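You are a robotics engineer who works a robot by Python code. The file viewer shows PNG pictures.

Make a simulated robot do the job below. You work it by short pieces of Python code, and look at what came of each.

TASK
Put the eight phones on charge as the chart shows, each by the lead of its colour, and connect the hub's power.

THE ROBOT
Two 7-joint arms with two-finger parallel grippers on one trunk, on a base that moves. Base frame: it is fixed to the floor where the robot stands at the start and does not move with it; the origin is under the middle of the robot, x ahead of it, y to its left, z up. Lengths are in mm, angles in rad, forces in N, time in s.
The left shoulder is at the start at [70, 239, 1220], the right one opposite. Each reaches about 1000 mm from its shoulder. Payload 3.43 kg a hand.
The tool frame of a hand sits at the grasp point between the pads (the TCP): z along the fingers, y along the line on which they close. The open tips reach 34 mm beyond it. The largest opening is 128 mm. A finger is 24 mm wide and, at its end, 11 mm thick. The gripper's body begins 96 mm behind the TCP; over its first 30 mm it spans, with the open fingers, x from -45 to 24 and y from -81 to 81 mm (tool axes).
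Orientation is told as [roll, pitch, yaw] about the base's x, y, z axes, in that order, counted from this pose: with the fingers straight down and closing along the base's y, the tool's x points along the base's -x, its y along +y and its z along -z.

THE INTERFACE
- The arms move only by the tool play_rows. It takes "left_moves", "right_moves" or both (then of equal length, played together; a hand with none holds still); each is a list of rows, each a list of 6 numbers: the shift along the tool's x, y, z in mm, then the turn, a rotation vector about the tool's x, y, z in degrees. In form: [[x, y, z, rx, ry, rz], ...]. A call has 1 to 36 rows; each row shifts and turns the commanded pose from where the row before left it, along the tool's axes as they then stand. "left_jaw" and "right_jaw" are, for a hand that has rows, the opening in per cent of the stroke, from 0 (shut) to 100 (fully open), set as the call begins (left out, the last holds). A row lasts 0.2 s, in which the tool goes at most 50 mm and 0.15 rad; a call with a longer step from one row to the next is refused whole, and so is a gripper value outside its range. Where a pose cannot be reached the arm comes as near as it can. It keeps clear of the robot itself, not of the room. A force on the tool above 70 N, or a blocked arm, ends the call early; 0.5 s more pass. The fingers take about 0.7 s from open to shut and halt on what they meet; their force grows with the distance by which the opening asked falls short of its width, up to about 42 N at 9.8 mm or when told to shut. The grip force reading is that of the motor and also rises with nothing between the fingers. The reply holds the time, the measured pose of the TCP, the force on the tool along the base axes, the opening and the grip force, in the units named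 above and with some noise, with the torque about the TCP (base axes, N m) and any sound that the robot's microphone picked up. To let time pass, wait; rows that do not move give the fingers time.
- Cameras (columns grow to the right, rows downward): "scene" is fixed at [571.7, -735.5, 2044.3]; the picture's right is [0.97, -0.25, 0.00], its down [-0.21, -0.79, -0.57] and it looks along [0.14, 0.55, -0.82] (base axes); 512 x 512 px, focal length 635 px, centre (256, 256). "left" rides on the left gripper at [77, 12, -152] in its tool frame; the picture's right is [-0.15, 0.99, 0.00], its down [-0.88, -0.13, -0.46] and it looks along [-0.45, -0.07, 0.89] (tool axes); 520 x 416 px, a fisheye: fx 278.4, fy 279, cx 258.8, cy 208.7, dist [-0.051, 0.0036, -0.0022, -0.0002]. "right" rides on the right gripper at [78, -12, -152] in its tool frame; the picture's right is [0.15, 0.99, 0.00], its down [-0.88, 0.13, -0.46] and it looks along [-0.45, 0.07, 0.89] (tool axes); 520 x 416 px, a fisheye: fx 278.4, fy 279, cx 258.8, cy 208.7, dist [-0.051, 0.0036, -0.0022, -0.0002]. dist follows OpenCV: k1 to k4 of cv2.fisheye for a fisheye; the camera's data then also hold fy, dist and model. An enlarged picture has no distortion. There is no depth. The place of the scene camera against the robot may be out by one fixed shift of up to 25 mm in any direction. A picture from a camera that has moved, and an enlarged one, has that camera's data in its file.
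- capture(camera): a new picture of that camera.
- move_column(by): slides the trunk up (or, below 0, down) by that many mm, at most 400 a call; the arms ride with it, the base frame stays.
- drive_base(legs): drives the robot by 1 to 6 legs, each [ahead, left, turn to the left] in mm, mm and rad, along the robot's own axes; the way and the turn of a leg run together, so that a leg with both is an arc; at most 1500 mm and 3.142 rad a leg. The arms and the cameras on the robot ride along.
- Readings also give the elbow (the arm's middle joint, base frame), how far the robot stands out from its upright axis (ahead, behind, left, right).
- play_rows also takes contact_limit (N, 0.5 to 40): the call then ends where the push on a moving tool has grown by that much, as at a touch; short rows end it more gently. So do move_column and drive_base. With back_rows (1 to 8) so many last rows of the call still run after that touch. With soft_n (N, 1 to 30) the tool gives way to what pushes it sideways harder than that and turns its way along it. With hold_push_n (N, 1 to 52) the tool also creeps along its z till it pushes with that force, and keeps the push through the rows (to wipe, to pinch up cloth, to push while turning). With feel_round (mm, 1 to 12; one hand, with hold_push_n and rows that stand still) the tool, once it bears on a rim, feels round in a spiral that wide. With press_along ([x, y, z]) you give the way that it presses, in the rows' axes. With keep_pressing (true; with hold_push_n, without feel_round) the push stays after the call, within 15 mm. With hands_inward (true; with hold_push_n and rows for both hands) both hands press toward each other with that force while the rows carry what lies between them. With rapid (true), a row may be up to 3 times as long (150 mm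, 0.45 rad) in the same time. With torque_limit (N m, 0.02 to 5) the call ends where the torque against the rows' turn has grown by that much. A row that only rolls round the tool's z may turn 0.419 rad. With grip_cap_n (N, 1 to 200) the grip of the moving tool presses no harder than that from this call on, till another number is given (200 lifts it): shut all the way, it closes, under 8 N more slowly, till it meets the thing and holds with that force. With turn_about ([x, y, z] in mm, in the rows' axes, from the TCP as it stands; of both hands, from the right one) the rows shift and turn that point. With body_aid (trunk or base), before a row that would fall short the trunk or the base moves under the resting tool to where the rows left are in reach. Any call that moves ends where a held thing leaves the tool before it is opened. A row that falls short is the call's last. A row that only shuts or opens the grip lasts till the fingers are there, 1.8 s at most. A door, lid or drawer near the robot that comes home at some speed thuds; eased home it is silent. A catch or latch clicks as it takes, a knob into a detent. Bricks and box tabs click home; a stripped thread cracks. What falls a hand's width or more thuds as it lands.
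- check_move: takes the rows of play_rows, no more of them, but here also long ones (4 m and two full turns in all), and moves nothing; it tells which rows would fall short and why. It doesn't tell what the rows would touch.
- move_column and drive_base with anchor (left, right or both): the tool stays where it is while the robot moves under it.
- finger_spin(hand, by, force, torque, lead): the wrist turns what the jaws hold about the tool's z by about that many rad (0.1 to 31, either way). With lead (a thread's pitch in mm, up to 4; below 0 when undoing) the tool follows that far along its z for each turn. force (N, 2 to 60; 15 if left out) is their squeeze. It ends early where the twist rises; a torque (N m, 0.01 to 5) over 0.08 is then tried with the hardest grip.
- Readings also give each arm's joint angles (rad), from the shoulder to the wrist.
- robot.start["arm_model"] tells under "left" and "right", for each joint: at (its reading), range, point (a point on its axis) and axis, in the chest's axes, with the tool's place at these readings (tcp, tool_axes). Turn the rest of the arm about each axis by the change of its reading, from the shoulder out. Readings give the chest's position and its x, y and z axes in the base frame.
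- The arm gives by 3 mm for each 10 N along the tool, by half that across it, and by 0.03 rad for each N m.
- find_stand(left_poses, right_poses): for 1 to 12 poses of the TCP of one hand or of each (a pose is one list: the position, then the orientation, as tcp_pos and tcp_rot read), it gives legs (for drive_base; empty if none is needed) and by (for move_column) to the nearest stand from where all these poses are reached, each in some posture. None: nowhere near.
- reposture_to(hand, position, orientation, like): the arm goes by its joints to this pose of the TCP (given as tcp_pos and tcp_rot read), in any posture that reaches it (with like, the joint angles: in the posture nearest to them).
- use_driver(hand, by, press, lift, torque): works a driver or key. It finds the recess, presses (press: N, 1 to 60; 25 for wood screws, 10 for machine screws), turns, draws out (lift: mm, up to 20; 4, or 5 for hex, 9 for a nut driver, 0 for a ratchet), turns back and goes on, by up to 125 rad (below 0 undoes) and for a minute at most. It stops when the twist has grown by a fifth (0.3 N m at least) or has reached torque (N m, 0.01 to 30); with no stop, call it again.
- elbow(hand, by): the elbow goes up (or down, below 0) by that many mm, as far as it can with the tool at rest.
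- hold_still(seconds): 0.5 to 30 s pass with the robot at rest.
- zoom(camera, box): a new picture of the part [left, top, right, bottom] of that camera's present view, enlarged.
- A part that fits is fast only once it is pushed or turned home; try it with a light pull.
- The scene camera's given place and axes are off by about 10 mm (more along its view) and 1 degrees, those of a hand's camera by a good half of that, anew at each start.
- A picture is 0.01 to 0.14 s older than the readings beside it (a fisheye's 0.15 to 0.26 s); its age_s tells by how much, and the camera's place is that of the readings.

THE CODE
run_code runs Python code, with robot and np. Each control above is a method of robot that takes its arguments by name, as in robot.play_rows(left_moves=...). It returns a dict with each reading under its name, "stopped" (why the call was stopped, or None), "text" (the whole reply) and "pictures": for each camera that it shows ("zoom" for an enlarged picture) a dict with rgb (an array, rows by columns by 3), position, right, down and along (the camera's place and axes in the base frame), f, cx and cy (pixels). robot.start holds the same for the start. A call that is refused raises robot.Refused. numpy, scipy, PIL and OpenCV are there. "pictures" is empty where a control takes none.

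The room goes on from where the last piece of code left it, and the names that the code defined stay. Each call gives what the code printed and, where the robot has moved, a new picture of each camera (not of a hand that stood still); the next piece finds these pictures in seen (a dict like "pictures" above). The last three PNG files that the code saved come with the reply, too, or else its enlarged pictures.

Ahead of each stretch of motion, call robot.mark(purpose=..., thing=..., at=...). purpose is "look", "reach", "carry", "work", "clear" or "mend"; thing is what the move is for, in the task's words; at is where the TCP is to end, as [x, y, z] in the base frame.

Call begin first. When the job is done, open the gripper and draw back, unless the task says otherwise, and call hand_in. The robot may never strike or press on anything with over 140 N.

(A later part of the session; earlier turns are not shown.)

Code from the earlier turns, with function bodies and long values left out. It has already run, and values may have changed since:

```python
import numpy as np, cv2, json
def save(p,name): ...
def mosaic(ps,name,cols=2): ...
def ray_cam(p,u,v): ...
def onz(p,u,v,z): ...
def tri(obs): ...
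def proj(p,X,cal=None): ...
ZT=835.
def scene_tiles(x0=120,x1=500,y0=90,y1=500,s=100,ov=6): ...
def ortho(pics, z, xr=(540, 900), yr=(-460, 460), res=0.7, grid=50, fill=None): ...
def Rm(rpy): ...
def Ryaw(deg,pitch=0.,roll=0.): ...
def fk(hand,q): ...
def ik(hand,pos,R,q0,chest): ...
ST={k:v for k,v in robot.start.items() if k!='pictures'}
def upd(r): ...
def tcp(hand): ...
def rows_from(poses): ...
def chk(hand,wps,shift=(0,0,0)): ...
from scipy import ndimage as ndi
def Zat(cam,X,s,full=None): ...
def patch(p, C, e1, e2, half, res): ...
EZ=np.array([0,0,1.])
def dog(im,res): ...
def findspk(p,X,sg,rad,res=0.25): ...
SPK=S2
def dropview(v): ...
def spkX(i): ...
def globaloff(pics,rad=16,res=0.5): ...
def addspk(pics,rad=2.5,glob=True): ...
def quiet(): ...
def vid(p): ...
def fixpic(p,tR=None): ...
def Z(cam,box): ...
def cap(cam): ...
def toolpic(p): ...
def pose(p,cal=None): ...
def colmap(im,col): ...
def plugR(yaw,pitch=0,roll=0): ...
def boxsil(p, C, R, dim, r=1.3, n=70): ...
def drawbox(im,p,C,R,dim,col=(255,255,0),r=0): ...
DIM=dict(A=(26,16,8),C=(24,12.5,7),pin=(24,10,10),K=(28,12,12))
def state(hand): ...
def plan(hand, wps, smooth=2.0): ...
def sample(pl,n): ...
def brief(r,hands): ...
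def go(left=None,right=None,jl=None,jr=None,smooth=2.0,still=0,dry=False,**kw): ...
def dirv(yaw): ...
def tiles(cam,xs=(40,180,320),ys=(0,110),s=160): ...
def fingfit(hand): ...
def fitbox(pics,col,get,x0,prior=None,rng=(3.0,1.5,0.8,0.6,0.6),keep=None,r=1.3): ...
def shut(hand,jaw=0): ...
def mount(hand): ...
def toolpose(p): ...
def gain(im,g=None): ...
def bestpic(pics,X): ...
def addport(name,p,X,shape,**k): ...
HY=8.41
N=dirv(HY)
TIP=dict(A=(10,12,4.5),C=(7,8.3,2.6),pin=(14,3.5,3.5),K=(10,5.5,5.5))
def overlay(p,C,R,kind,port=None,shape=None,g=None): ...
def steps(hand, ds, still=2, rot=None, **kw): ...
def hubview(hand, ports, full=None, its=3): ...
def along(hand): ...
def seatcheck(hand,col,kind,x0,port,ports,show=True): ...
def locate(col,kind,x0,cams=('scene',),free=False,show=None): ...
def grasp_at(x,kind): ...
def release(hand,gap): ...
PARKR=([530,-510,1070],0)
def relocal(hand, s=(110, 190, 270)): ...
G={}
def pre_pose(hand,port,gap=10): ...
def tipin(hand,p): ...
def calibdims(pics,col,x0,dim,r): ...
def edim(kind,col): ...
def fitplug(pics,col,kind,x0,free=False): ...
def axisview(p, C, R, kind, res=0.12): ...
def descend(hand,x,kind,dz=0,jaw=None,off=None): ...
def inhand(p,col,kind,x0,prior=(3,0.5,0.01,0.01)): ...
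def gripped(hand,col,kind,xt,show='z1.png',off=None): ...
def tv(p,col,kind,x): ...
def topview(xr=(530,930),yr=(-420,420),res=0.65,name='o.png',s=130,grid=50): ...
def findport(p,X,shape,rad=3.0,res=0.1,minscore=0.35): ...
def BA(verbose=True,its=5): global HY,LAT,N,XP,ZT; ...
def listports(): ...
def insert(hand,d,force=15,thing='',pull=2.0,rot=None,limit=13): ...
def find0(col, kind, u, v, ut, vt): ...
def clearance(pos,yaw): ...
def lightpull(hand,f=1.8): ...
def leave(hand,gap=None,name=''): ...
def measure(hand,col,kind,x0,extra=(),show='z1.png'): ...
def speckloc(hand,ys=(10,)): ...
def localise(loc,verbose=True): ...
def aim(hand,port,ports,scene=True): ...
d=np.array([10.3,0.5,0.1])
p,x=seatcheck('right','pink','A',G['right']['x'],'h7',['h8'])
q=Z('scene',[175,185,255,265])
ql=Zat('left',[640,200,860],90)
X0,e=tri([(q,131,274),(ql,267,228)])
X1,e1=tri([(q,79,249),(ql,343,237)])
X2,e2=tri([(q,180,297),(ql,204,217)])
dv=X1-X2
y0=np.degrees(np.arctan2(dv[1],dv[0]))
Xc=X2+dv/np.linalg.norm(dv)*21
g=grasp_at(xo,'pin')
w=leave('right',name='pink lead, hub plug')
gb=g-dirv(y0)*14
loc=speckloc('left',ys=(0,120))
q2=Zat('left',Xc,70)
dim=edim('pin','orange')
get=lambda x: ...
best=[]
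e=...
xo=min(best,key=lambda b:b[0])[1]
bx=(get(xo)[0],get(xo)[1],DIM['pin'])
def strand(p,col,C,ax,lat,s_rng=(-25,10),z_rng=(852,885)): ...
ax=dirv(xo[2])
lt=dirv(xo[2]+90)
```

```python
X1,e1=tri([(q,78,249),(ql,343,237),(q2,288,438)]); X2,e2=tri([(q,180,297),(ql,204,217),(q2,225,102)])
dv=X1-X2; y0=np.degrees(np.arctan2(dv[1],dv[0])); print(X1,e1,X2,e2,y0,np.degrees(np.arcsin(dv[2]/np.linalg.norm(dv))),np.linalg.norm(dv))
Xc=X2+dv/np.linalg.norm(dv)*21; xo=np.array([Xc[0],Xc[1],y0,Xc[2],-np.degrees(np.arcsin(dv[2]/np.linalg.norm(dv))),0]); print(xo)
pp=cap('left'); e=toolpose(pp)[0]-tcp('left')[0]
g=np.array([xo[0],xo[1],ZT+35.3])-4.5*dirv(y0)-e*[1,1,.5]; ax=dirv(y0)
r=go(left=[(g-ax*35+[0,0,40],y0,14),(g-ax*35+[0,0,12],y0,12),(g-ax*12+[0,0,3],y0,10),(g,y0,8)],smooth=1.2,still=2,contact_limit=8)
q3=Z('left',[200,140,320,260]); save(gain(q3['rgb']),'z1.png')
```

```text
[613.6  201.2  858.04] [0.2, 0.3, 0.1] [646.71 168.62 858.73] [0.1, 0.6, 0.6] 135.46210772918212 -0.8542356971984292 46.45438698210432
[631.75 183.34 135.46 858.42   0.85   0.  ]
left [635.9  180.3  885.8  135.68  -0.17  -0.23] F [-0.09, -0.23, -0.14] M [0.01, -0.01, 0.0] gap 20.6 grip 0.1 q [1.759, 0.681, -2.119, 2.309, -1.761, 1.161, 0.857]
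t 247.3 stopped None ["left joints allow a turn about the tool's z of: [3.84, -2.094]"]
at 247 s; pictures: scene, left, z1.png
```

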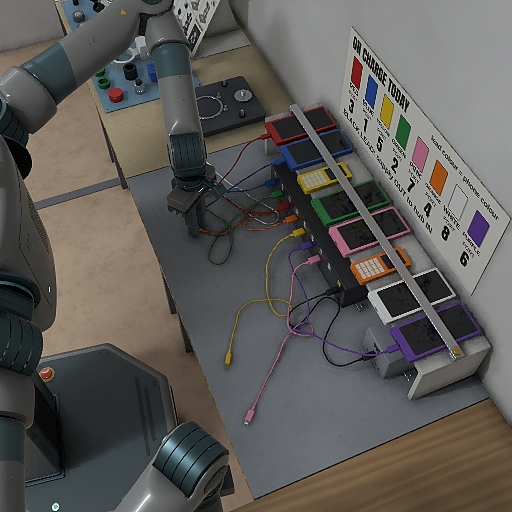

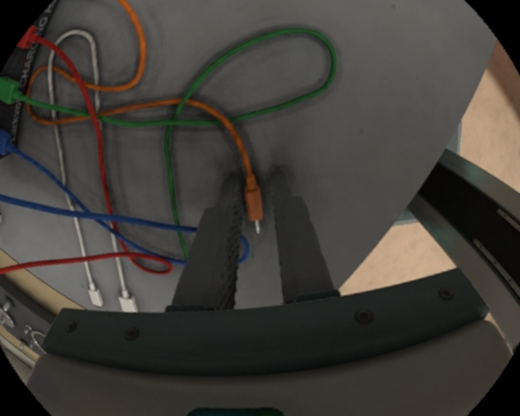

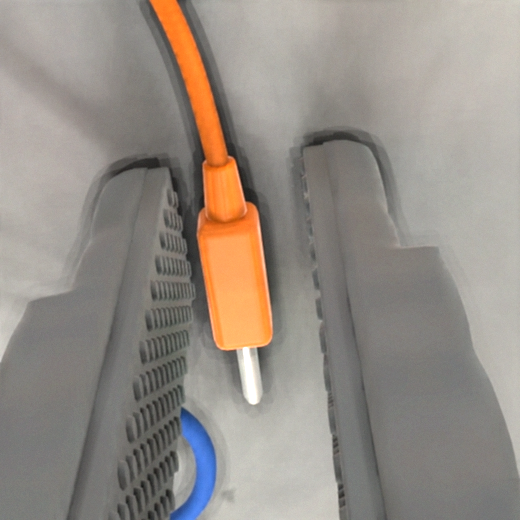

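```python
loc=speckloc('left',ys=(0,)); 
if len(loc)>=3: localise(loc)
q3=Z('left',[220,160,300,240]); X=onz(q3,*proj(q3,onz(Z('left',[200,140,320,260]),235,280,ZT+7)),ZT+7)
x,e,bx=fitplug([q3],'orange','pin',[X[0],X[1],135.5],False); t,R=toolpose(q3); rel=R.T@(bx[0]-t); print(x,e,rel)
g=tcp('left')[0]+R@[rel[0]+4.5,rel[1],0]; g[2]=tcp('left')[0][2]-0.4
r=go(left=[(g,135.6,10)],smooth=1.2)
r=shut('left')
x[3:]=[ZT+5.7,0,0]
xx=gripped('left','orange','pin',x,show='z2.png'); save(gain(G['left']['pic']['rgb']),'z1.png')
```

```text
[632.6  188.11 134.41 855.7    0.02  -0.09] 0.07551120843044377 [-7.91 -3.18 29.93]
left [635.5  186.1  884.8  135.73   0.4   -0.11] F [-0.3, 0.1, 0.1] M [-0.01, 0.0, 0.02] gap 20.6 grip 0.0 q [1.758, 0.702, -2.122, 2.316, -1.772, 1.155, 0.845]
t 248.1 stopped None ["left joints allow a turn about the tool's z of: [3.84, -2.094]"]
left [634.5  185.6  885.1  135.73   0.34   0.  ] F [0.14, 0.03, 0.04] M [0.01, -0.01, -0.01] gap 8.7 grip 42.2 q [1.758, 0.7, -2.121, 2.316, -1.77, 1.155, 0.845]
t 249.1 stopped None ["left joints allow a turn about the tool's z of: [3.84, -2.094]"]
specks 3 view n=3 [ 0.29 -0.09  0.22] [0.27 0.36 0.35] res 0.7 tool-reading [ 0.13 -0.69 -0.4 ]
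in hand [-4.44 -0.   28.69 -0.3 ] err 0.05
at 249 s; pictures: scene, left, z2.png, z1.png
```

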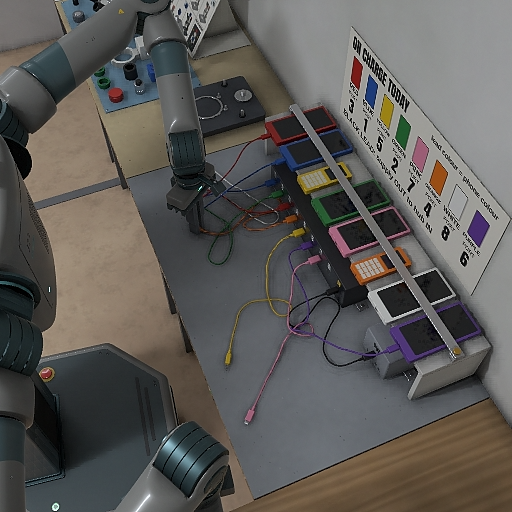

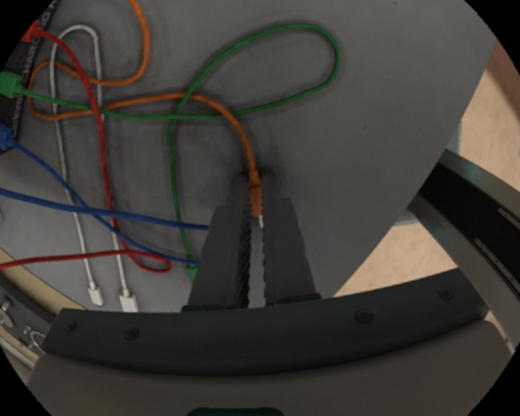

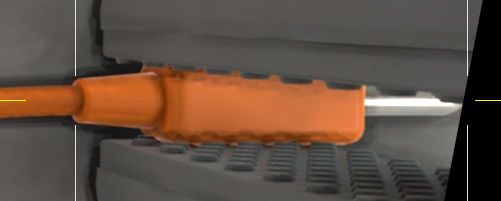

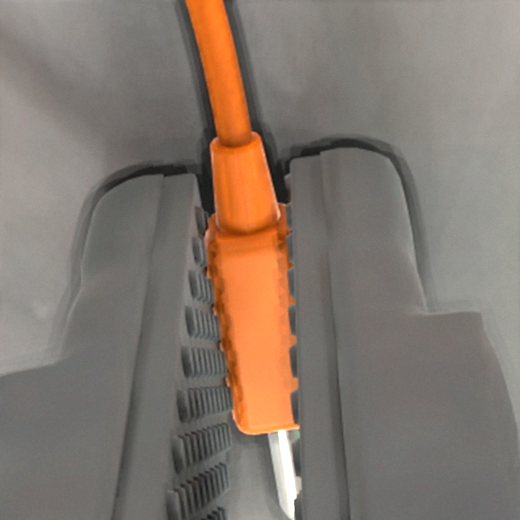

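```python
TIP['pin']=(13.6,3.5,3.5)
tg=pre_pose('left','p_orange'); t=tcp('left')[0]
robot.mark(purpose='carry',thing='orange lead to the orange phone',at=(tg+N*24).round().tolist())
r=go(left=[(t-dirv(135.7)*22+[0,0,22],132,18),([670,70,975],85,36),([770,-110,1015],25,32),(tg-N*30,12,28),(tg,HY,16)],still=3)
d=aim('left','p_orange',['p_white','p_pink','p_green','p_yellow','h8'])
```

```text
left [ 877.6  -121.2  1009.1     8.65   -0.23    0.11] F [0.17, 0.15, -0.36] M [0.02, -0.01, -0.03] gap 8.7 grip 42.2 q [1.714, -0.098, -1.747, 1.016, -1.351, 1.484, -1.901]
t 254.2 stopped None ["left joints allow a turn about the tool's z of: [1.047, -5.236]"]
[('p_white', 0.98), ('p_pink', 0.99), ('p_green', 0.94), ('h8', 0.92)]
view n=30 [ 0.89 -0.44 -0.01] [ 2.1  -1.41 -0.24] res 3.1 tool-reading [-0.53  0.93 -0.49]
in hand [-4.34 -0.   28.69 -0.3 ] port-tip [10.51  0.37  1.9 ] axis yaw/pitch 0.18 -0.39
at 254 s; pictures: scene, left, z1.png
```

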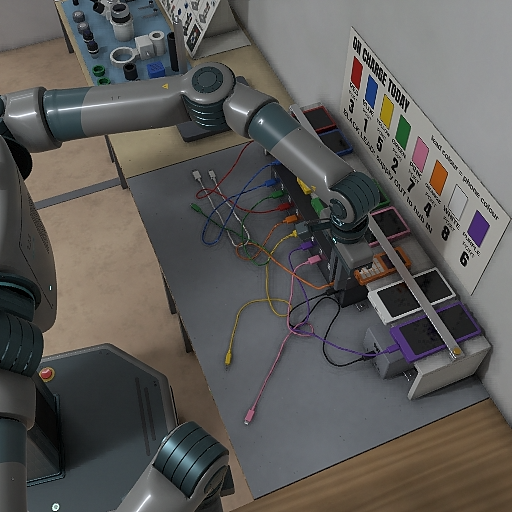

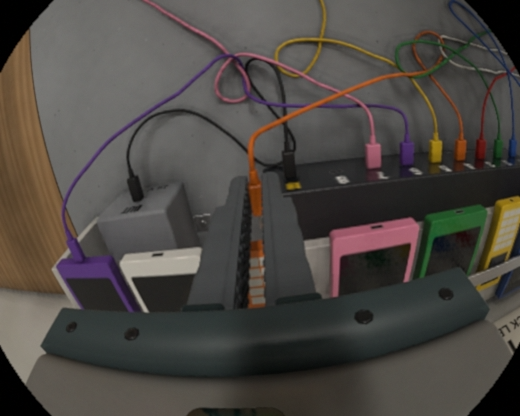

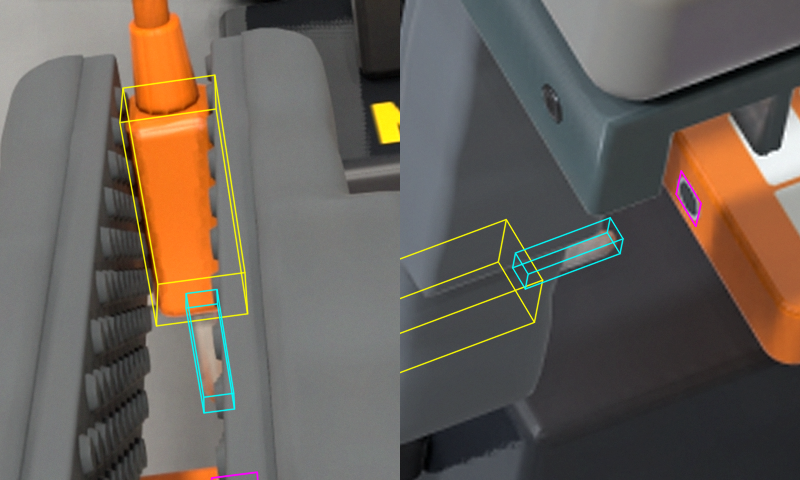

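```python
d=np.array([10.7,0.3,2.1])
ok=insert('left',d,force=15,thing='orange lead into the orange phone',pull=2.0)
p,x=seatcheck('left','orange','pin',G['left']['x'],'p_orange',['p_white','p_pink','p_green','h8']); save(gain(p['rgb'])[150:470,100:420],'z1.png')
T=topview(yr=(0,420),xr=(570,880),res=0.4,s=90)
```

```text
left [ 893.7  -118.3  1011.5     8.77   -0.11    0.11] F [-3.6, -0.7, 2.0] M [0.04, -0.01, 0.06] gap 8.7 grip 41.5 q [1.707, -0.122, -1.745, 0.918, -1.349, 1.501, -1.969]
t 256.3 stopped None ["left joints allow a turn about the tool's z of: [0.873, -5.236]"]
moved 16.35 0.50 2.40 F(n,l,z) -3.7 -0.2 2.0
left [ 901.2  -115.7  1011.7     8.54    1.03    0.46] F [-17.47, 3.27, 0.68] M [0.09, 0.39, 0.13] gap 8.7 grip 42.2 q [1.695, -0.155, -1.742, 0.819, -1.339, 1.529, -2.035]
t 257.5 stopped None ["left joints allow a turn about the tool's z of: [0.873, -5.236]", 'heard: snap']
moved 7.80 1.47 0.20 F(n,l,z) -16.8 5.8 0.7
travel 24.15 of 24.30
left [ 901.9  -116.7  1011.6     8.71   -0.23    0.06] F [1.17, 0.81, 0.33] M [0.06, -0.13, -0.01] gap 8.7 grip 41.9 q [1.705, -0.127, -1.745, 0.895, -1.354, 1.503, -1.986]
t 258.8 stopped None ["left joints allow a turn about the tool's z of: [0.873, -5.236]"]
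moved 0.55 -1.09 -0.10 F(n,l,z) 1.3 0.6 0.3
view n=4 [ 0.44 -0.5  -0.03] [ 1.03  0.5  -0.27] res 0.4 tool-reading [-0.71  0.33 -0.75]
in hand [-5.96  0.   28.69 -0.3 ] port - body front -2.04 0.07 -0.30
at 259 s; pictures: scene, left, z1.png, o.png
```

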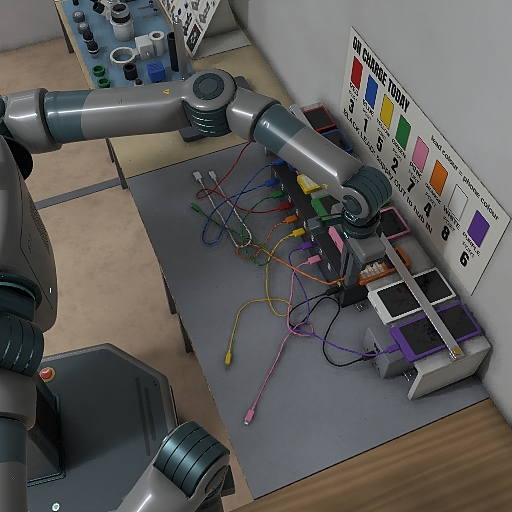

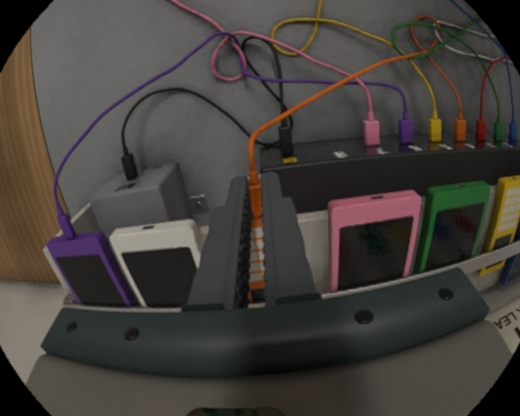

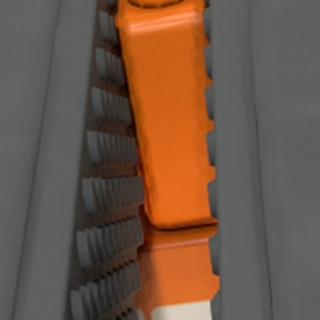

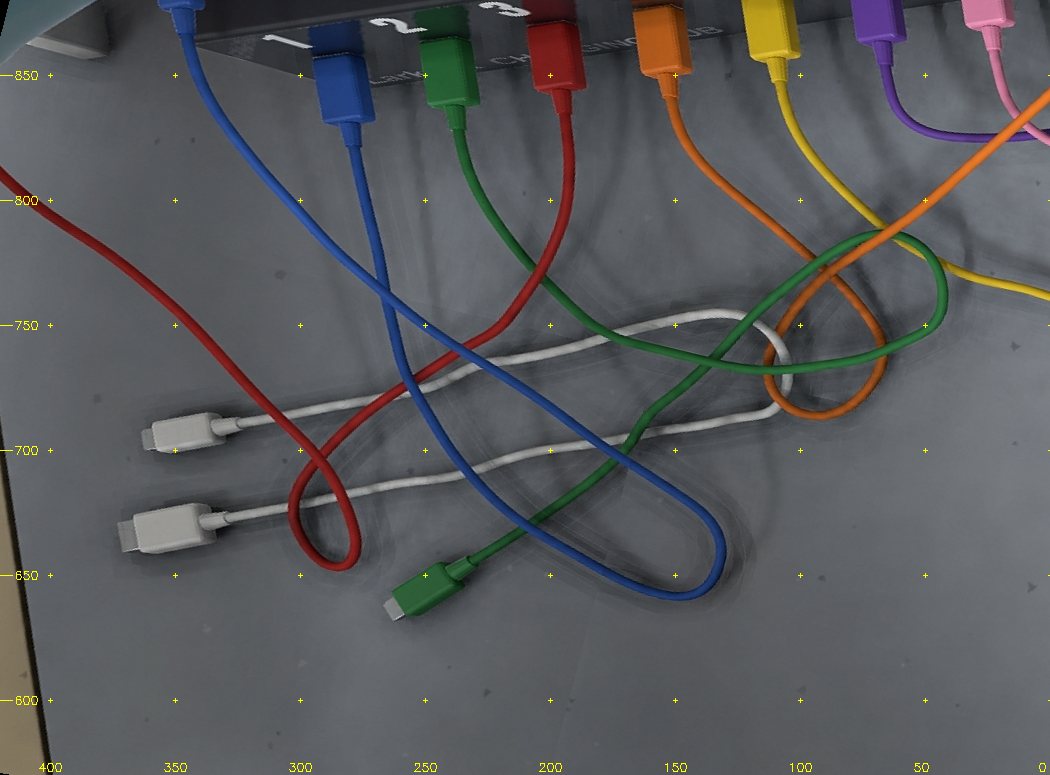

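```python
xs=locate('green','C',[644,249,120]); xs=locate('green','C',xs); PS=Zat('scene',[xs[0],xs[1],855],50)
g=grasp_at(xs,'C')
w=leave('left',name='orange lead, phone plug')
robot.mark(purpose='reach',thing='green lead, phone plug',at=g.round().tolist())
r=go(left=w+[(w[0][0]-N*70+[0,50,5],HY+15),(g+[15,-15,100],xs[2]-10),(g+[0,0,45],xs[2])],jl=24,still=3)
def relocal(hand):
    loc=speckloc(hand,ys=(0,130)); print('specks',len(loc),end=' ')
    if len(loc)>=2: localise(loc)
xs=measure('left','green','C',xs,[PS])
```

```text
green C [644.56 248.18 121.71 854.2    0.16   0.01] z-rest 0.20 err 0.09
green C [644.56 248.2  121.8  854.2    0.15   0.02] z-rest 0.20 err 0.09
gap 21.9
left [649.   245.6  926.3  121.64   0.34   0.23] F [0.0, -0.14, -0.22] M [0.01, -0.04, 0.01] gap 23.7 grip 0.0 q [1.845, 0.887, -2.093, 2.307, -1.648, 1.218, 0.368]
t 265.5 stopped None ["left joints allow a turn about the tool's z of: [3.316, -2.618]"]
specks 0 [644.81 250.85 122.22 850.98  -0.     4.12] z-rest -3.22 err 0.05
at 265 s; pictures: scene, left, z1.png
```

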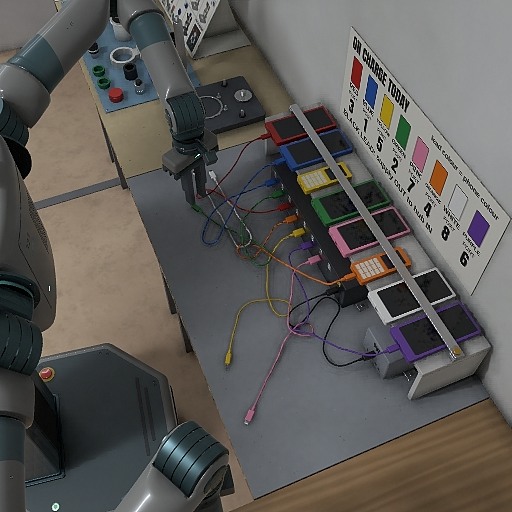

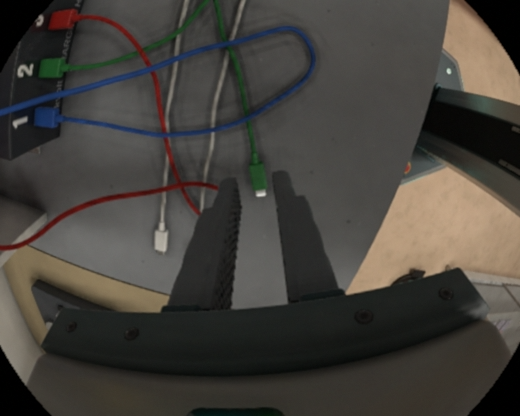

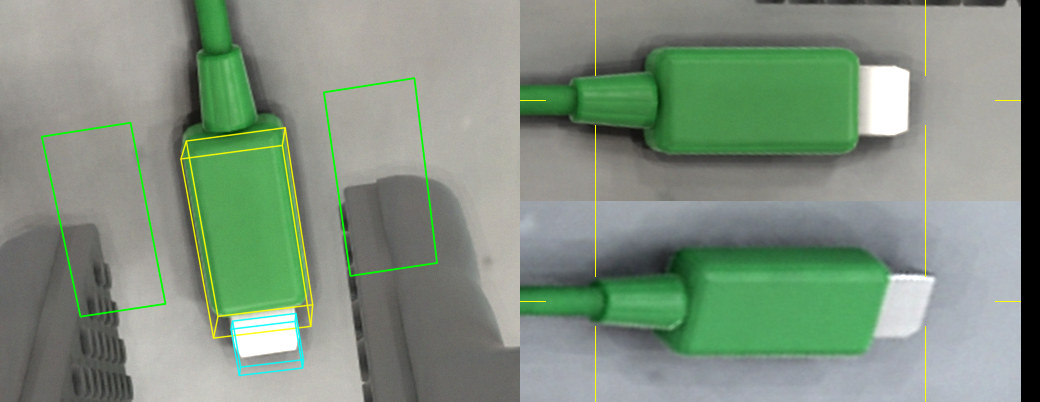

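```python
def speckloc(hand,ys=(10,)):
    pics=tiles(hand,xs=(20,170,320),ys=ys,s=170)
    def once(off):
        loc=[]
        for i,q in enumerate(SPK):
            X=spkX(i)
            for p in pics:
                o,R=pose(p)
                if (X-o)@R[:,2]<50: continue
                u,v=proj(p,X)
                if not(0<u<520 and 0<v<520): continue
                Y=findspk(p,X+off,q['sg'],2.0)
                if Y is not None: loc.append((p,X,ray_cam(p,*proj(p,Y)),i,None)); break
        return loc
    loc=once(np.zeros(3))
    if len(loc)<6:
        off,sc=globaloff(pics,rad=10); l2=once(off); print('offset',off,round(sc,1),len(loc),len(l2))
        if len(l2)>len(loc): loc=l2
    return loc
xs=measure('left','green','C',[644.56,248.2,121.8],[PS]); print(cap('left')['dt'])
```

```text
offset [ 2.  -0.5  0. ] 6.2 0 12
specks 12 view n=12 [1.52 0.97 0.42] [0.29 0.26 0.56] res 1.7 tool-reading [-1.92  0.15 -0.12]
[644.6  248.15 122.06 854.18   0.42   1.71] z-rest -0.02 err 0.06
[-0.33 -0.66 -0.69]
at 265 s; pictures: z1.png
```

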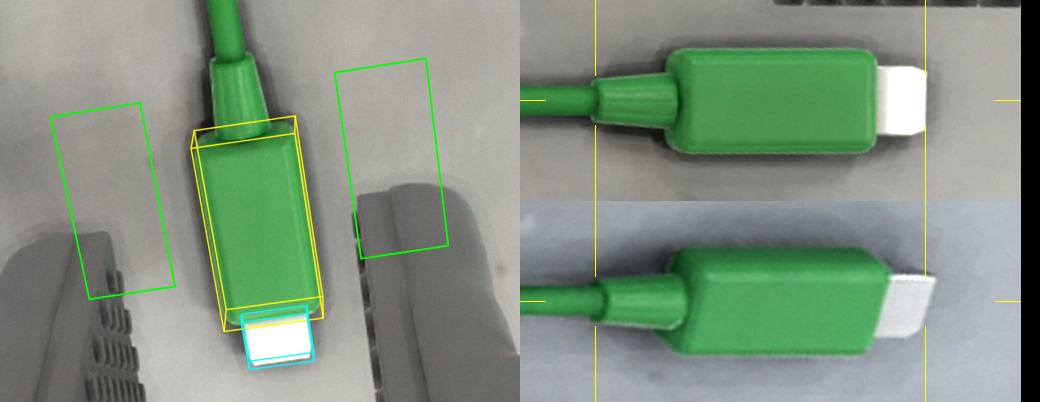

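```python
xs[3:]=[ZT+3.5+0.7,0,0]
r=descend('left',xs,'C')
x=gripped('left','green','C',xs,show='z2.png')
assert 10.5<ST['left_finger_gap']<12
tg=pre_pose('left','p_green'); t=tcp('left')[0]
robot.mark(purpose='carry',thing='green lead to the green phone',at=(tg+N*16).round().tolist())
r=go(left=[(t+[-8,-4,20],124,15),([598,185,906],128,28),([598,95,912],120,28),([660,25,975],80,32),([780,35,1025],25,36),(tg-N*25+[0,0,3],12,28),(tg,HY,16)],still=3)
d=aim('left','p_green',['p_yellow','p_pink','p_white','h8'])
```

```text
left [649.3  241.5  885.6  122.1    0.    -0.17] F [-0.2, 0.2, 1.1] M [0.03, 0.0, 0.01] gap 23.7 grip 0.1 q [1.768, 0.853, -2.133, 2.285, -1.752, 1.175, 0.421]
t 267.0 stopped None ["left joints allow a turn about the tool's z of: [3.491, -2.618]"]
left [649.5  241.7  885.5  122.1   -0.11  -0.17] F [0.1, -0.07, -0.03] M [0.03, -0.03, 0.01] gap 11.1 grip 42.4 q [1.766, 0.853, -2.133, 2.283, -1.751, 1.176, 0.419]
t 267.9 stopped None ["left joints allow a turn about the tool's z of: [3.491, -2.618]"]
offset [ 1.  -1.5  0. ] 6.5 4 12
specks 12 view n=12 [0.32 1.66 0.5 ] [ 0.26  0.83 -0.9 ] res 0.7 tool-reading [-1.16  1.48  0.02]
in hand [-6.26  0.   31.02  0.14] err 0.04
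left [ 854.5    57.4  1014.5     8.48    0.     -0.29] F [0.08, 0.14, -0.02] M [0.0, -0.01, 0.0] gap 11.1 grip 42.3 q [1.765, 0.333, -1.775, 1.494, -1.379, 1.436, -1.862]
t 273.6 stopped None ["left joints allow a turn about the tool's z of: [1.047, -5.236]"]
[('p_yellow', 0.98), ('p_pink', 0.98), ('p_white', 0.98), ('h8', 0.9)]
view n=31 [-0.46 -0.44  0.58] [-1.15 -0.47 -1.33] res 2.0 tool-reading [ 0.47 -0.98 -0.76]
in hand [-6.27  0.   31.02  0.14] port-tip [11.36 -1.4  -0.74] axis yaw/pitch 0.12 -0.04
at 274 s; pictures: scene, left, z2.png, z1.png
```

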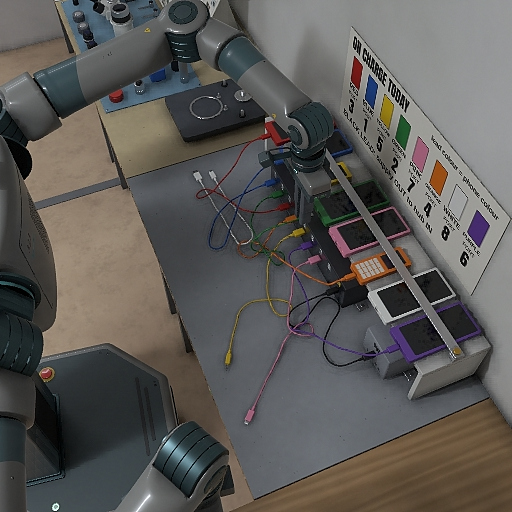

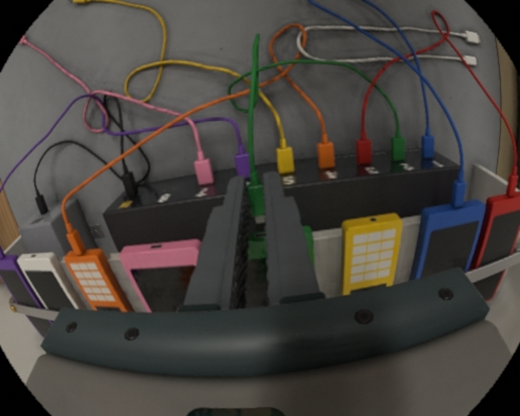

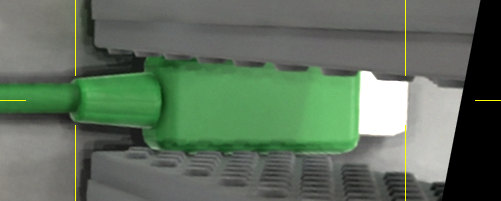

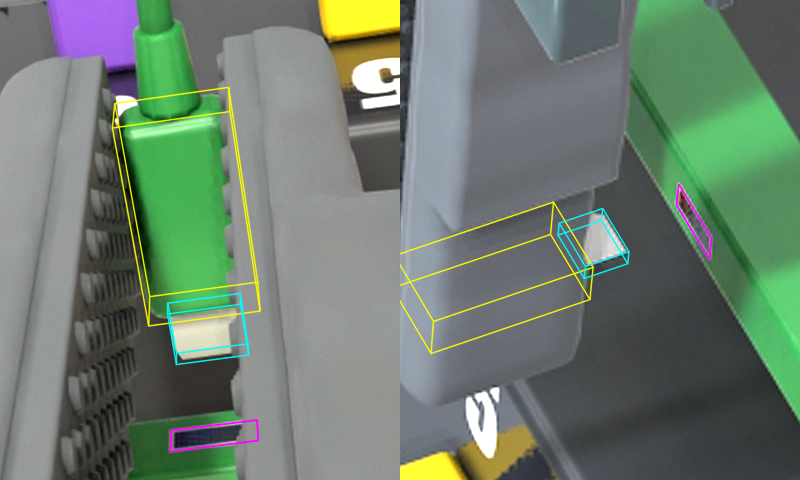

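```python
d=np.array([11.5,-1.35,-0.9])
ok=insert('left',d,force=14,thing='green lead into the green phone',pull=2.2)
p,x=seatcheck('left','green','C',G['left']['x'],'p_green',['p_yellow','p_pink','p_white','h8']); save(gain(p['rgb'])[150:470,100:420],'z1.png')
T=topview(yr=(-60,420),xr=(580,880),res=0.42,s=90)
```

```text
left [ 868.3    58.2  1012.8     8.42    0.34   -0.34] F [-8.2, -1.4, 2.7] M [-0.03, 0.21, 0.0] gap 11.1 grip 42.1 q [1.752, 0.314, -1.772, 1.421, -1.37, 1.449, -1.916]
t 275.4 stopped None ["left joints allow a turn about the tool's z of: [1.047, -5.236]"]
moved 13.77 -1.24 -1.70 F(n,l,z) -8.3 -0.2 2.7
left [ 874.1    57.9  1013.7     8.37    0.92    0.11] F [-13.68, 0.69, 2.74] M [0.05, 0.42, 0.06] gap 11.1 grip 42.0 q [1.747, 0.298, -1.772, 1.381, -1.363, 1.466, -1.943]
t 276.6 stopped None ["left joints allow a turn about the tool's z of: [1.047, -5.236]", 'heard: snap']
moved 5.69 -1.15 0.90 F(n,l,z) -13.4 2.7 2.7
travel 19.46 of 18.10
left [ 873.9    57.1  1013.8     8.37   -0.17    0.06] F [0.01, 0.94, 2.84] M [0.03, -0.03, 0.0] gap 11.1 grip 42.4 q [1.754, 0.309, -1.773, 1.417, -1.381, 1.452, -1.915]
t 277.7 stopped None ["left joints allow a turn about the tool's z of: [1.047, -5.236]"]
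moved -0.32 -0.76 0.10 F(n,l,z) 0.1 0.9 2.8
left [ 873.9    57.1  1013.8     8.37   -0.29    0.06] F [2.29, 1.07, 1.79] M [0.05, -0.1, -0.02] gap 11.1 grip 42.0 q [1.754, 0.311, -1.773, 1.421, -1.382, 1.45, -1.913]
t 278.4 stopped None ["left joints allow a turn about the tool's z of: [1.047, -5.236]"]
moved 0.00 0.00 0.00 F(n,l,z) 2.4 0.7 1.8
view n=4 [ 0.37 -0.73  0.24] [ 0.02 -0.35 -0.99] res 0.7 tool-reading [-0.48  0.2  -0.89]
in hand [-6.18  0.   31.02  0.14] port - body front -0.41 0.25 0.04
at 278 s; pictures: scene, left, z1.png, o.png
```

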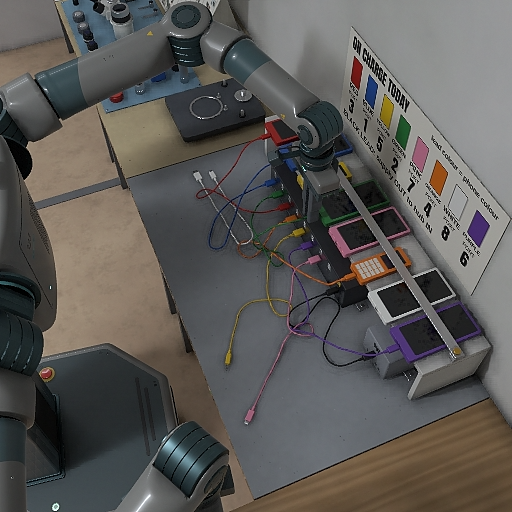

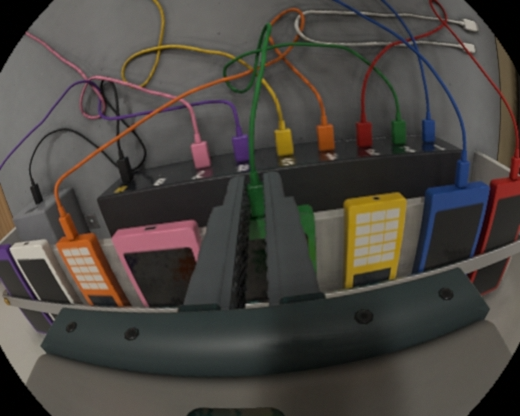

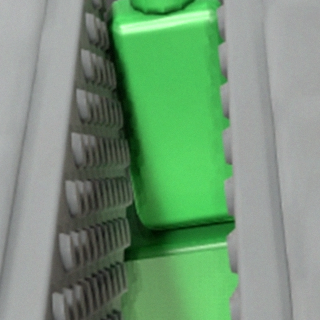

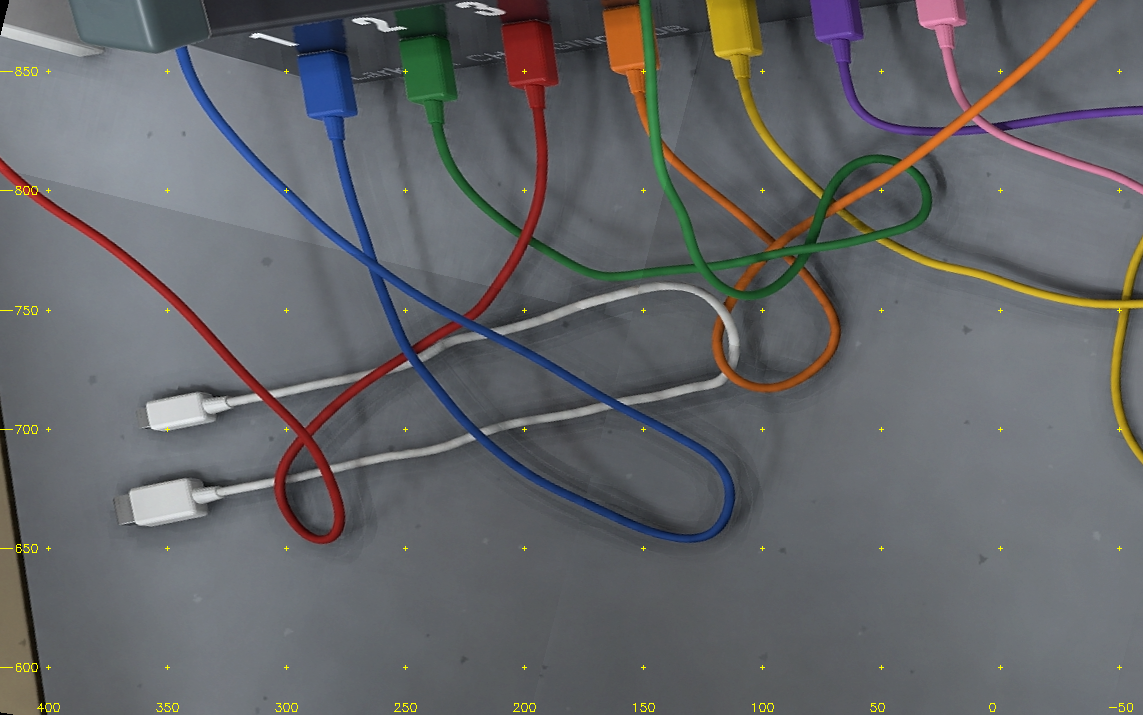

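```python
xs=locate('yellow','pin',[631,-171,247]); xs=locate('yellow','pin',xs,show='z1.png'); PS=Zat('scene',[xs[0],xs[1],855],50)
g=grasp_at(xs,'pin'); t=tcp('left')[0]; w=[(t-N*18+[0,0,48],HY,25)]
for yw in (xs[2],xs[2]-7,xs[2]-14):
    _=go(left=w+[(w[0][0]-N*80+[0,-30,5],HY+40),(g+[10,10,100],yw-15),(g+[0,0,45],yw),(g,yw)],dry=True)
```

```text
yellow pin [ 631.21 -172.88  248.81  855.7    -0.02   -0.41] z-rest 0.20 err 0.14
yellow pin [ 631.23 -172.88  248.81  855.7    -0.02   -0.42] z-rest 0.20 err 0.13
35 rows: every row is in reach
34 rows: every row is in reach
33 rows: every row is in reach
at 278 s; pictures: scene, z1.png
```

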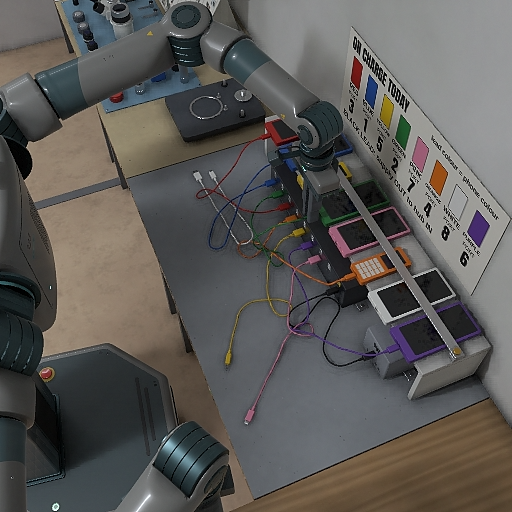

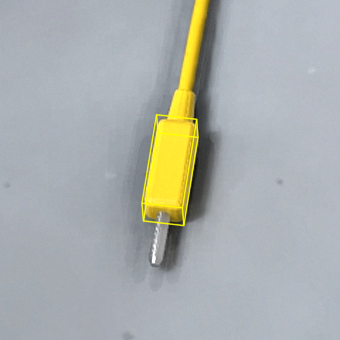

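```python
xs[2]=246.5; g=grasp_at(xs,'pin')
w=leave('left',name='green lead, phone plug')
robot.mark(purpose='reach',thing='yellow lead, phone plug',at=g.round().tolist())
r=go(left=w+[(w[0][0]-N*80+[0,-30,5],HY+40),(g+[10,10,100],xs[2]-15),(g+[0,0,45],xs[2])],jl=22,still=3)
xs=measure('left','yellow','pin',xs,[PS])
```

```text
gap 24.2
left [ 632.2  -167.7   930.4   246.5    -0.06   -0.06] F [0.05, -0.13, -0.45] M [0.03, -0.02, 0.0] gap 22.4 grip 0.0 q [2.117, -0.328, -2.231, 1.756, -1.007, 0.744, 2.805]
t 287.8 stopped None ["left joints allow a turn about the tool's z of: [5.934, -0.175]"]
specks 16 view n=16 [-0.11  1.21  0.68] [ 0.29 -0.6  -0.94] res 1.3 tool-reading [-0.64 -1.16 -0.66]
[ 631.57 -172.75  248.1   855.14   -0.05    4.75] z-rest -0.56 err 0.06
at 288 s; pictures: scene, left, z1.png
```

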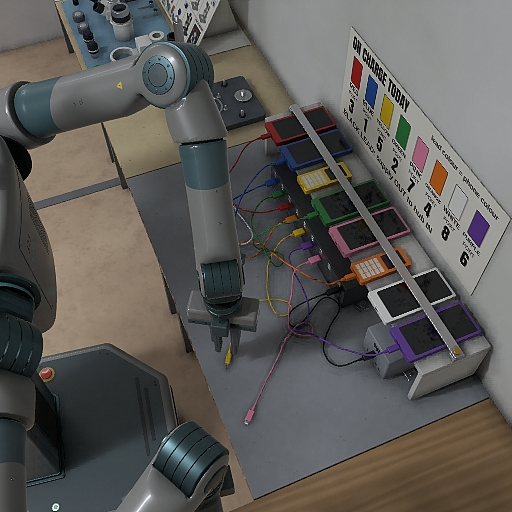

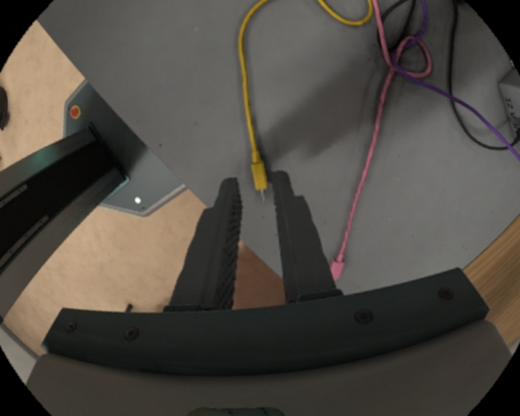

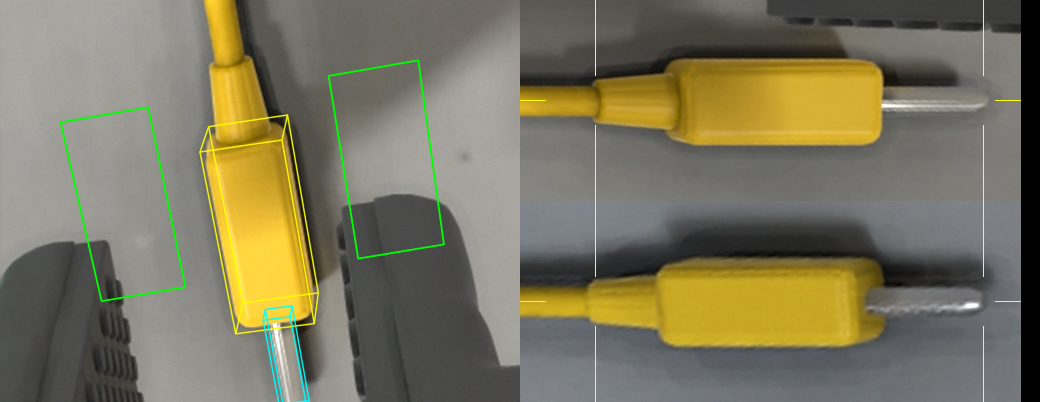

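```python
xs[2]=247; xs[3:]=[ZT+5+0.6,0,0]
r=descend('left',xs,'pin')
x=gripped('left','yellow','pin',xs,show='z2.png')
assert 8<ST['left_finger_gap']<9.6
tg=pre_pose('left','p_yellow'); t=tcp('left')[0]
robot.mark(purpose='carry',thing='yellow lead to the yellow phone',at=(tg+N*24).round().tolist())
r=go(left=[(t+[2,5,50],238,25),([655,0,1010],140),([700,130,1040],50),(tg-N*30+[0,0,4],12,30),(tg,HY,16)],still=3)
d=aim('left','p_yellow',['p_pink','p_white','h8'])
```

```text
left [ 636.7  -168.    885.3   246.84    0.11   -0.29] F [-0.1, -0.2, -0.3] M [0.0, 0.02, -0.02] gap 22.4 grip 0.0 q [1.957, -0.305, -2.217, 1.724, -1.204, 0.805, 2.92]
t 289.2 stopped None ["left joints allow a turn about the tool's z of: [5.934, -0.175]"]
left [ 634.5  -168.4   885.3   246.96    0.29   -0.4 ] F [-0.11, 0.08, -0.14] M [0.02, 0.0, -0.02] gap 9.0 grip 42.0 q [1.957, -0.305, -2.215, 1.724, -1.204, 0.805, 2.92]
t 290.2 stopped None ["left joints allow a turn about the tool's z of: [5.934, -0.175]"]
specks 13 view n=13 [-0.42 -0.15  0.38] [-1.34  0.6  -0.02] res 0.7 tool-reading [-0.14  0.2  -0.6 ]
in hand [-5.6  0.  28.8 -0.1] err 0.02
left [ 836.5   143.1  1009.8     8.65   -0.11   -0.23] F [0.27, -0.14, -0.19] M [-0.02, 0.02, 0.0] gap 9.0 grip 42.0 q [1.808, 0.52, -1.843, 1.649, -1.379, 1.398, -1.906]
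t 298.5 stopped None ["left joints allow a turn about the tool's z of: [1.047, -5.061]"]
[('p_pink', 0.99), ('h8', 0.8)]
view n=24 [-0.45  0.35 -0.06] [ 0.78  0.17 -1.21] res 3.3 tool-reading [ 0.17 -0.81 -0.13]
in hand [-5.66  0.   28.8  -0.1 ] port-tip [10.46 -1.26  1.03] axis yaw/pitch 0.25 -0.21
at 299 s; pictures: scene, left, z2.png, z1.png
```

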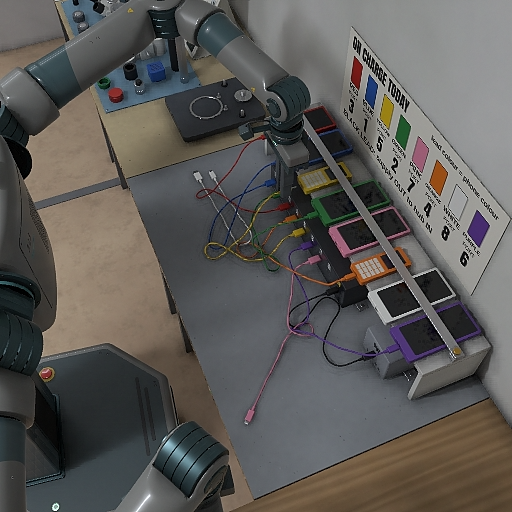

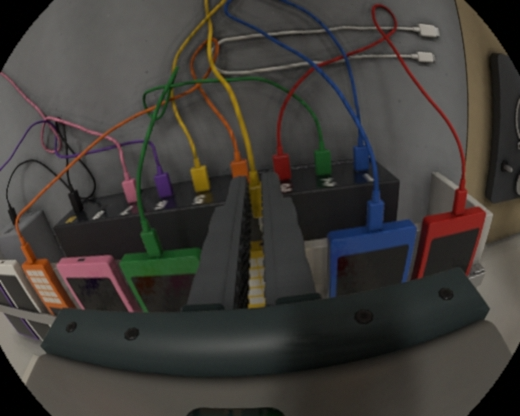

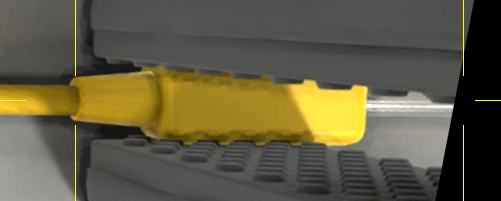

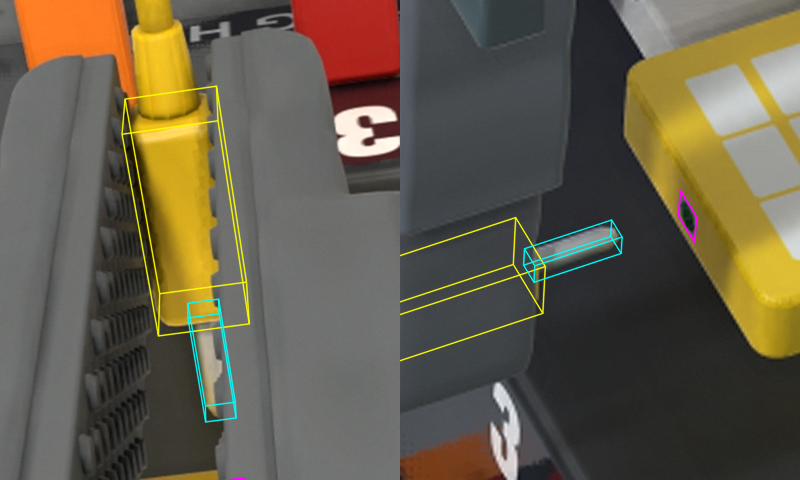

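```python
d=np.array([10.6,-1.15,0.85])
ok=insert('left',d,force=15,thing='yellow lead into the yellow phone',pull=2.2)
p=Z('left',[220,165,290,235]); save(gain(p['rgb'])[150:470,100:420],'z1.png')
T=topview(yr=(-140,420),xr=(570,900),res=0.45,s=100)
```

```text
left [ 854.6   142.6  1011.1     8.54    0.11   -0.17] F [-2.7, 0.5, 1.1] M [-0.02, 0.05, 0.02] gap 9.0 grip 42.4 q [1.798, 0.499, -1.836, 1.578, -1.37, 1.412, -1.957]
t 300.6 stopped None ["left joints allow a turn about the tool's z of: [1.047, -5.236]"]
moved 17.83 -3.16 1.30 F(n,l,z) -2.6 0.9 1.1
left [ 862.5   143.9  1011.      8.48    0.92    0.  ] F [-16.56, -0.27, 0.57] M [-0.02, 0.4, 0.04] gap 9.0 grip 42.1 q [1.785, 0.482, -1.831, 1.518, -1.354, 1.429, -2.0]
t 302.0 stopped None ["left joints allow a turn about the tool's z of: [0.873, -5.236]", 'heard: snap']
moved 8.01 0.12 -0.10 F(n,l,z) -16.4 2.2 0.6
travel 25.83 of 24.20
left [ 861.9   144.5  1011.1     8.54    0.     -0.23] F [-0.36, 1.73, -0.44] M [0.04, 0.05, 0.04] gap 9.0 grip 42.2 q [1.792, 0.494, -1.831, 1.555, -1.374, 1.417, -1.97]
t 303.1 stopped None ["left joints allow a turn about the tool's z of: [1.047, -5.236]"]
moved -0.51 0.68 0.10 F(n,l,z) -0.1 1.8 -0.4
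left [ 861.7   144.5  1011.      8.59   -0.34   -0.34] F [4.72, 1.23, -1.0] M [0.04, -0.05, -0.01] gap 9.0 grip 42.0 q [1.794, 0.497, -1.833, 1.562, -1.379, 1.412, -1.965]
t 303.8 stopped None ["left joints allow a turn about the tool's z of: [1.047, -5.236]"]
moved -0.20 0.03 -0.10 F(n,l,z) 4.8 0.5 -1.0
at 304 s; pictures: scene, left, z1.png, o.png
```

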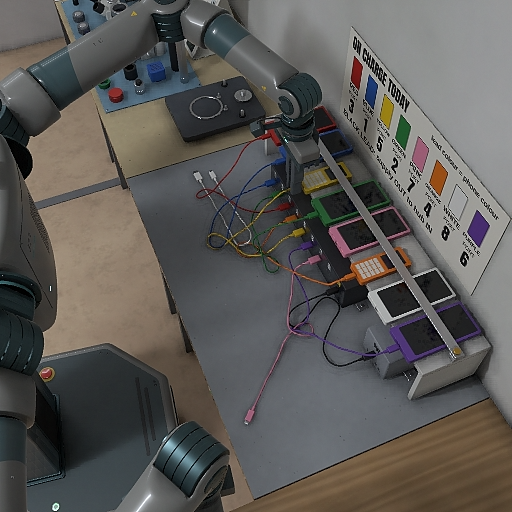

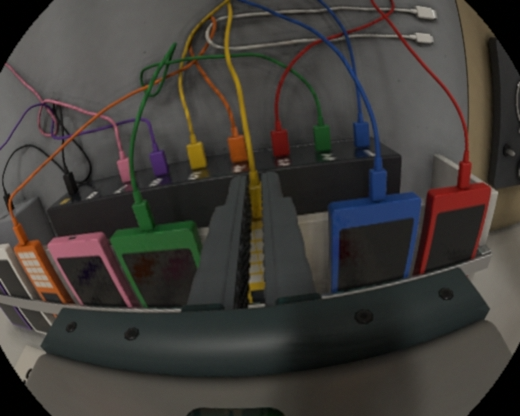

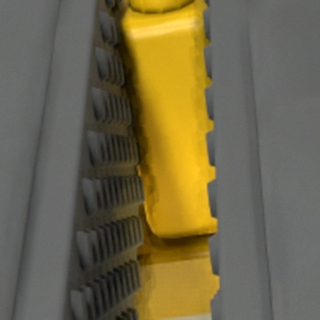

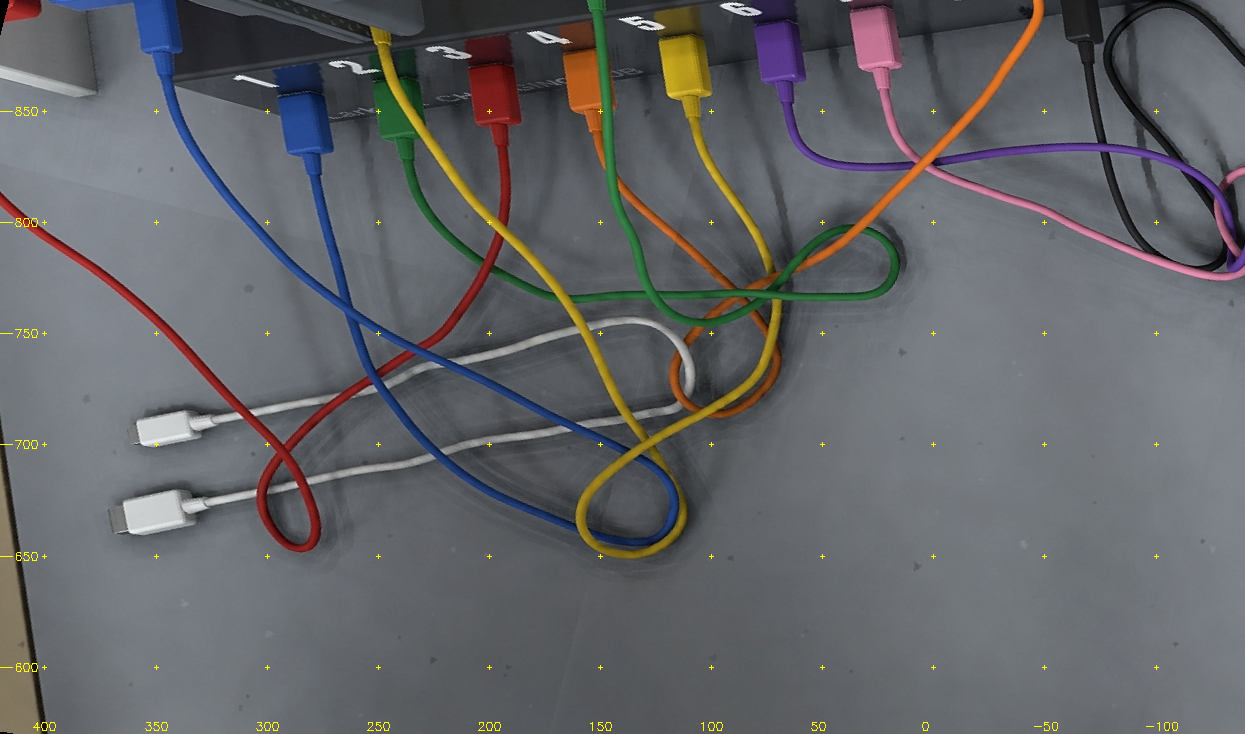

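```python
xw=locate('white','A',[668,350,97]); xw=locate('white','A',xw); PS=Zat('scene',[xw[0],xw[1],855],50)
g=grasp_at(xw,'A')
w=leave('left',name='yellow lead, phone plug')
robot.mark(purpose='reach',thing='white lead, hub plug',at=g.round().tolist())
r=go(left=w+[(w[0][0]-N*70+[0,50,0],HY+20),(g+[8,-5,100],xw[2]-8),(g+[0,0,45],xw[2])],jl=28,still=3)
xw=measure('left','white','A',xw,[PS])
```

```text
white A [669.6  346.91 100.44 854.7    0.31  -0.27] z-rest 0.20 err 0.15
white A [669.61 346.91 100.49 854.7    0.33  -0.23] z-rest 0.20 err 0.15
gap 21.7
left [669.   345.1  931.1  100.73   0.29   0.23] F [0.11, -0.02, -0.87] M [0.01, 0.0, 0.02] gap 28.1 grip 0.0 q [1.848, 1.121, -2.063, 2.197, -1.611, 1.302, -0.332]
t 309.3 stopped None ["left joints allow a turn about the tool's z of: [2.618, -3.316]"]
specks 13 view n=13 [ 0.33  0.05 -0.13] [-1.35  0.81 -0.41] res 0.9 tool-reading [-0.18 -0.1  -0.41]
[669.59 346.92 100.91 855.01   3.31  -0.82] z-rest 0.31 err 0.14
at 309 s; pictures: scene, left, z1.png
```

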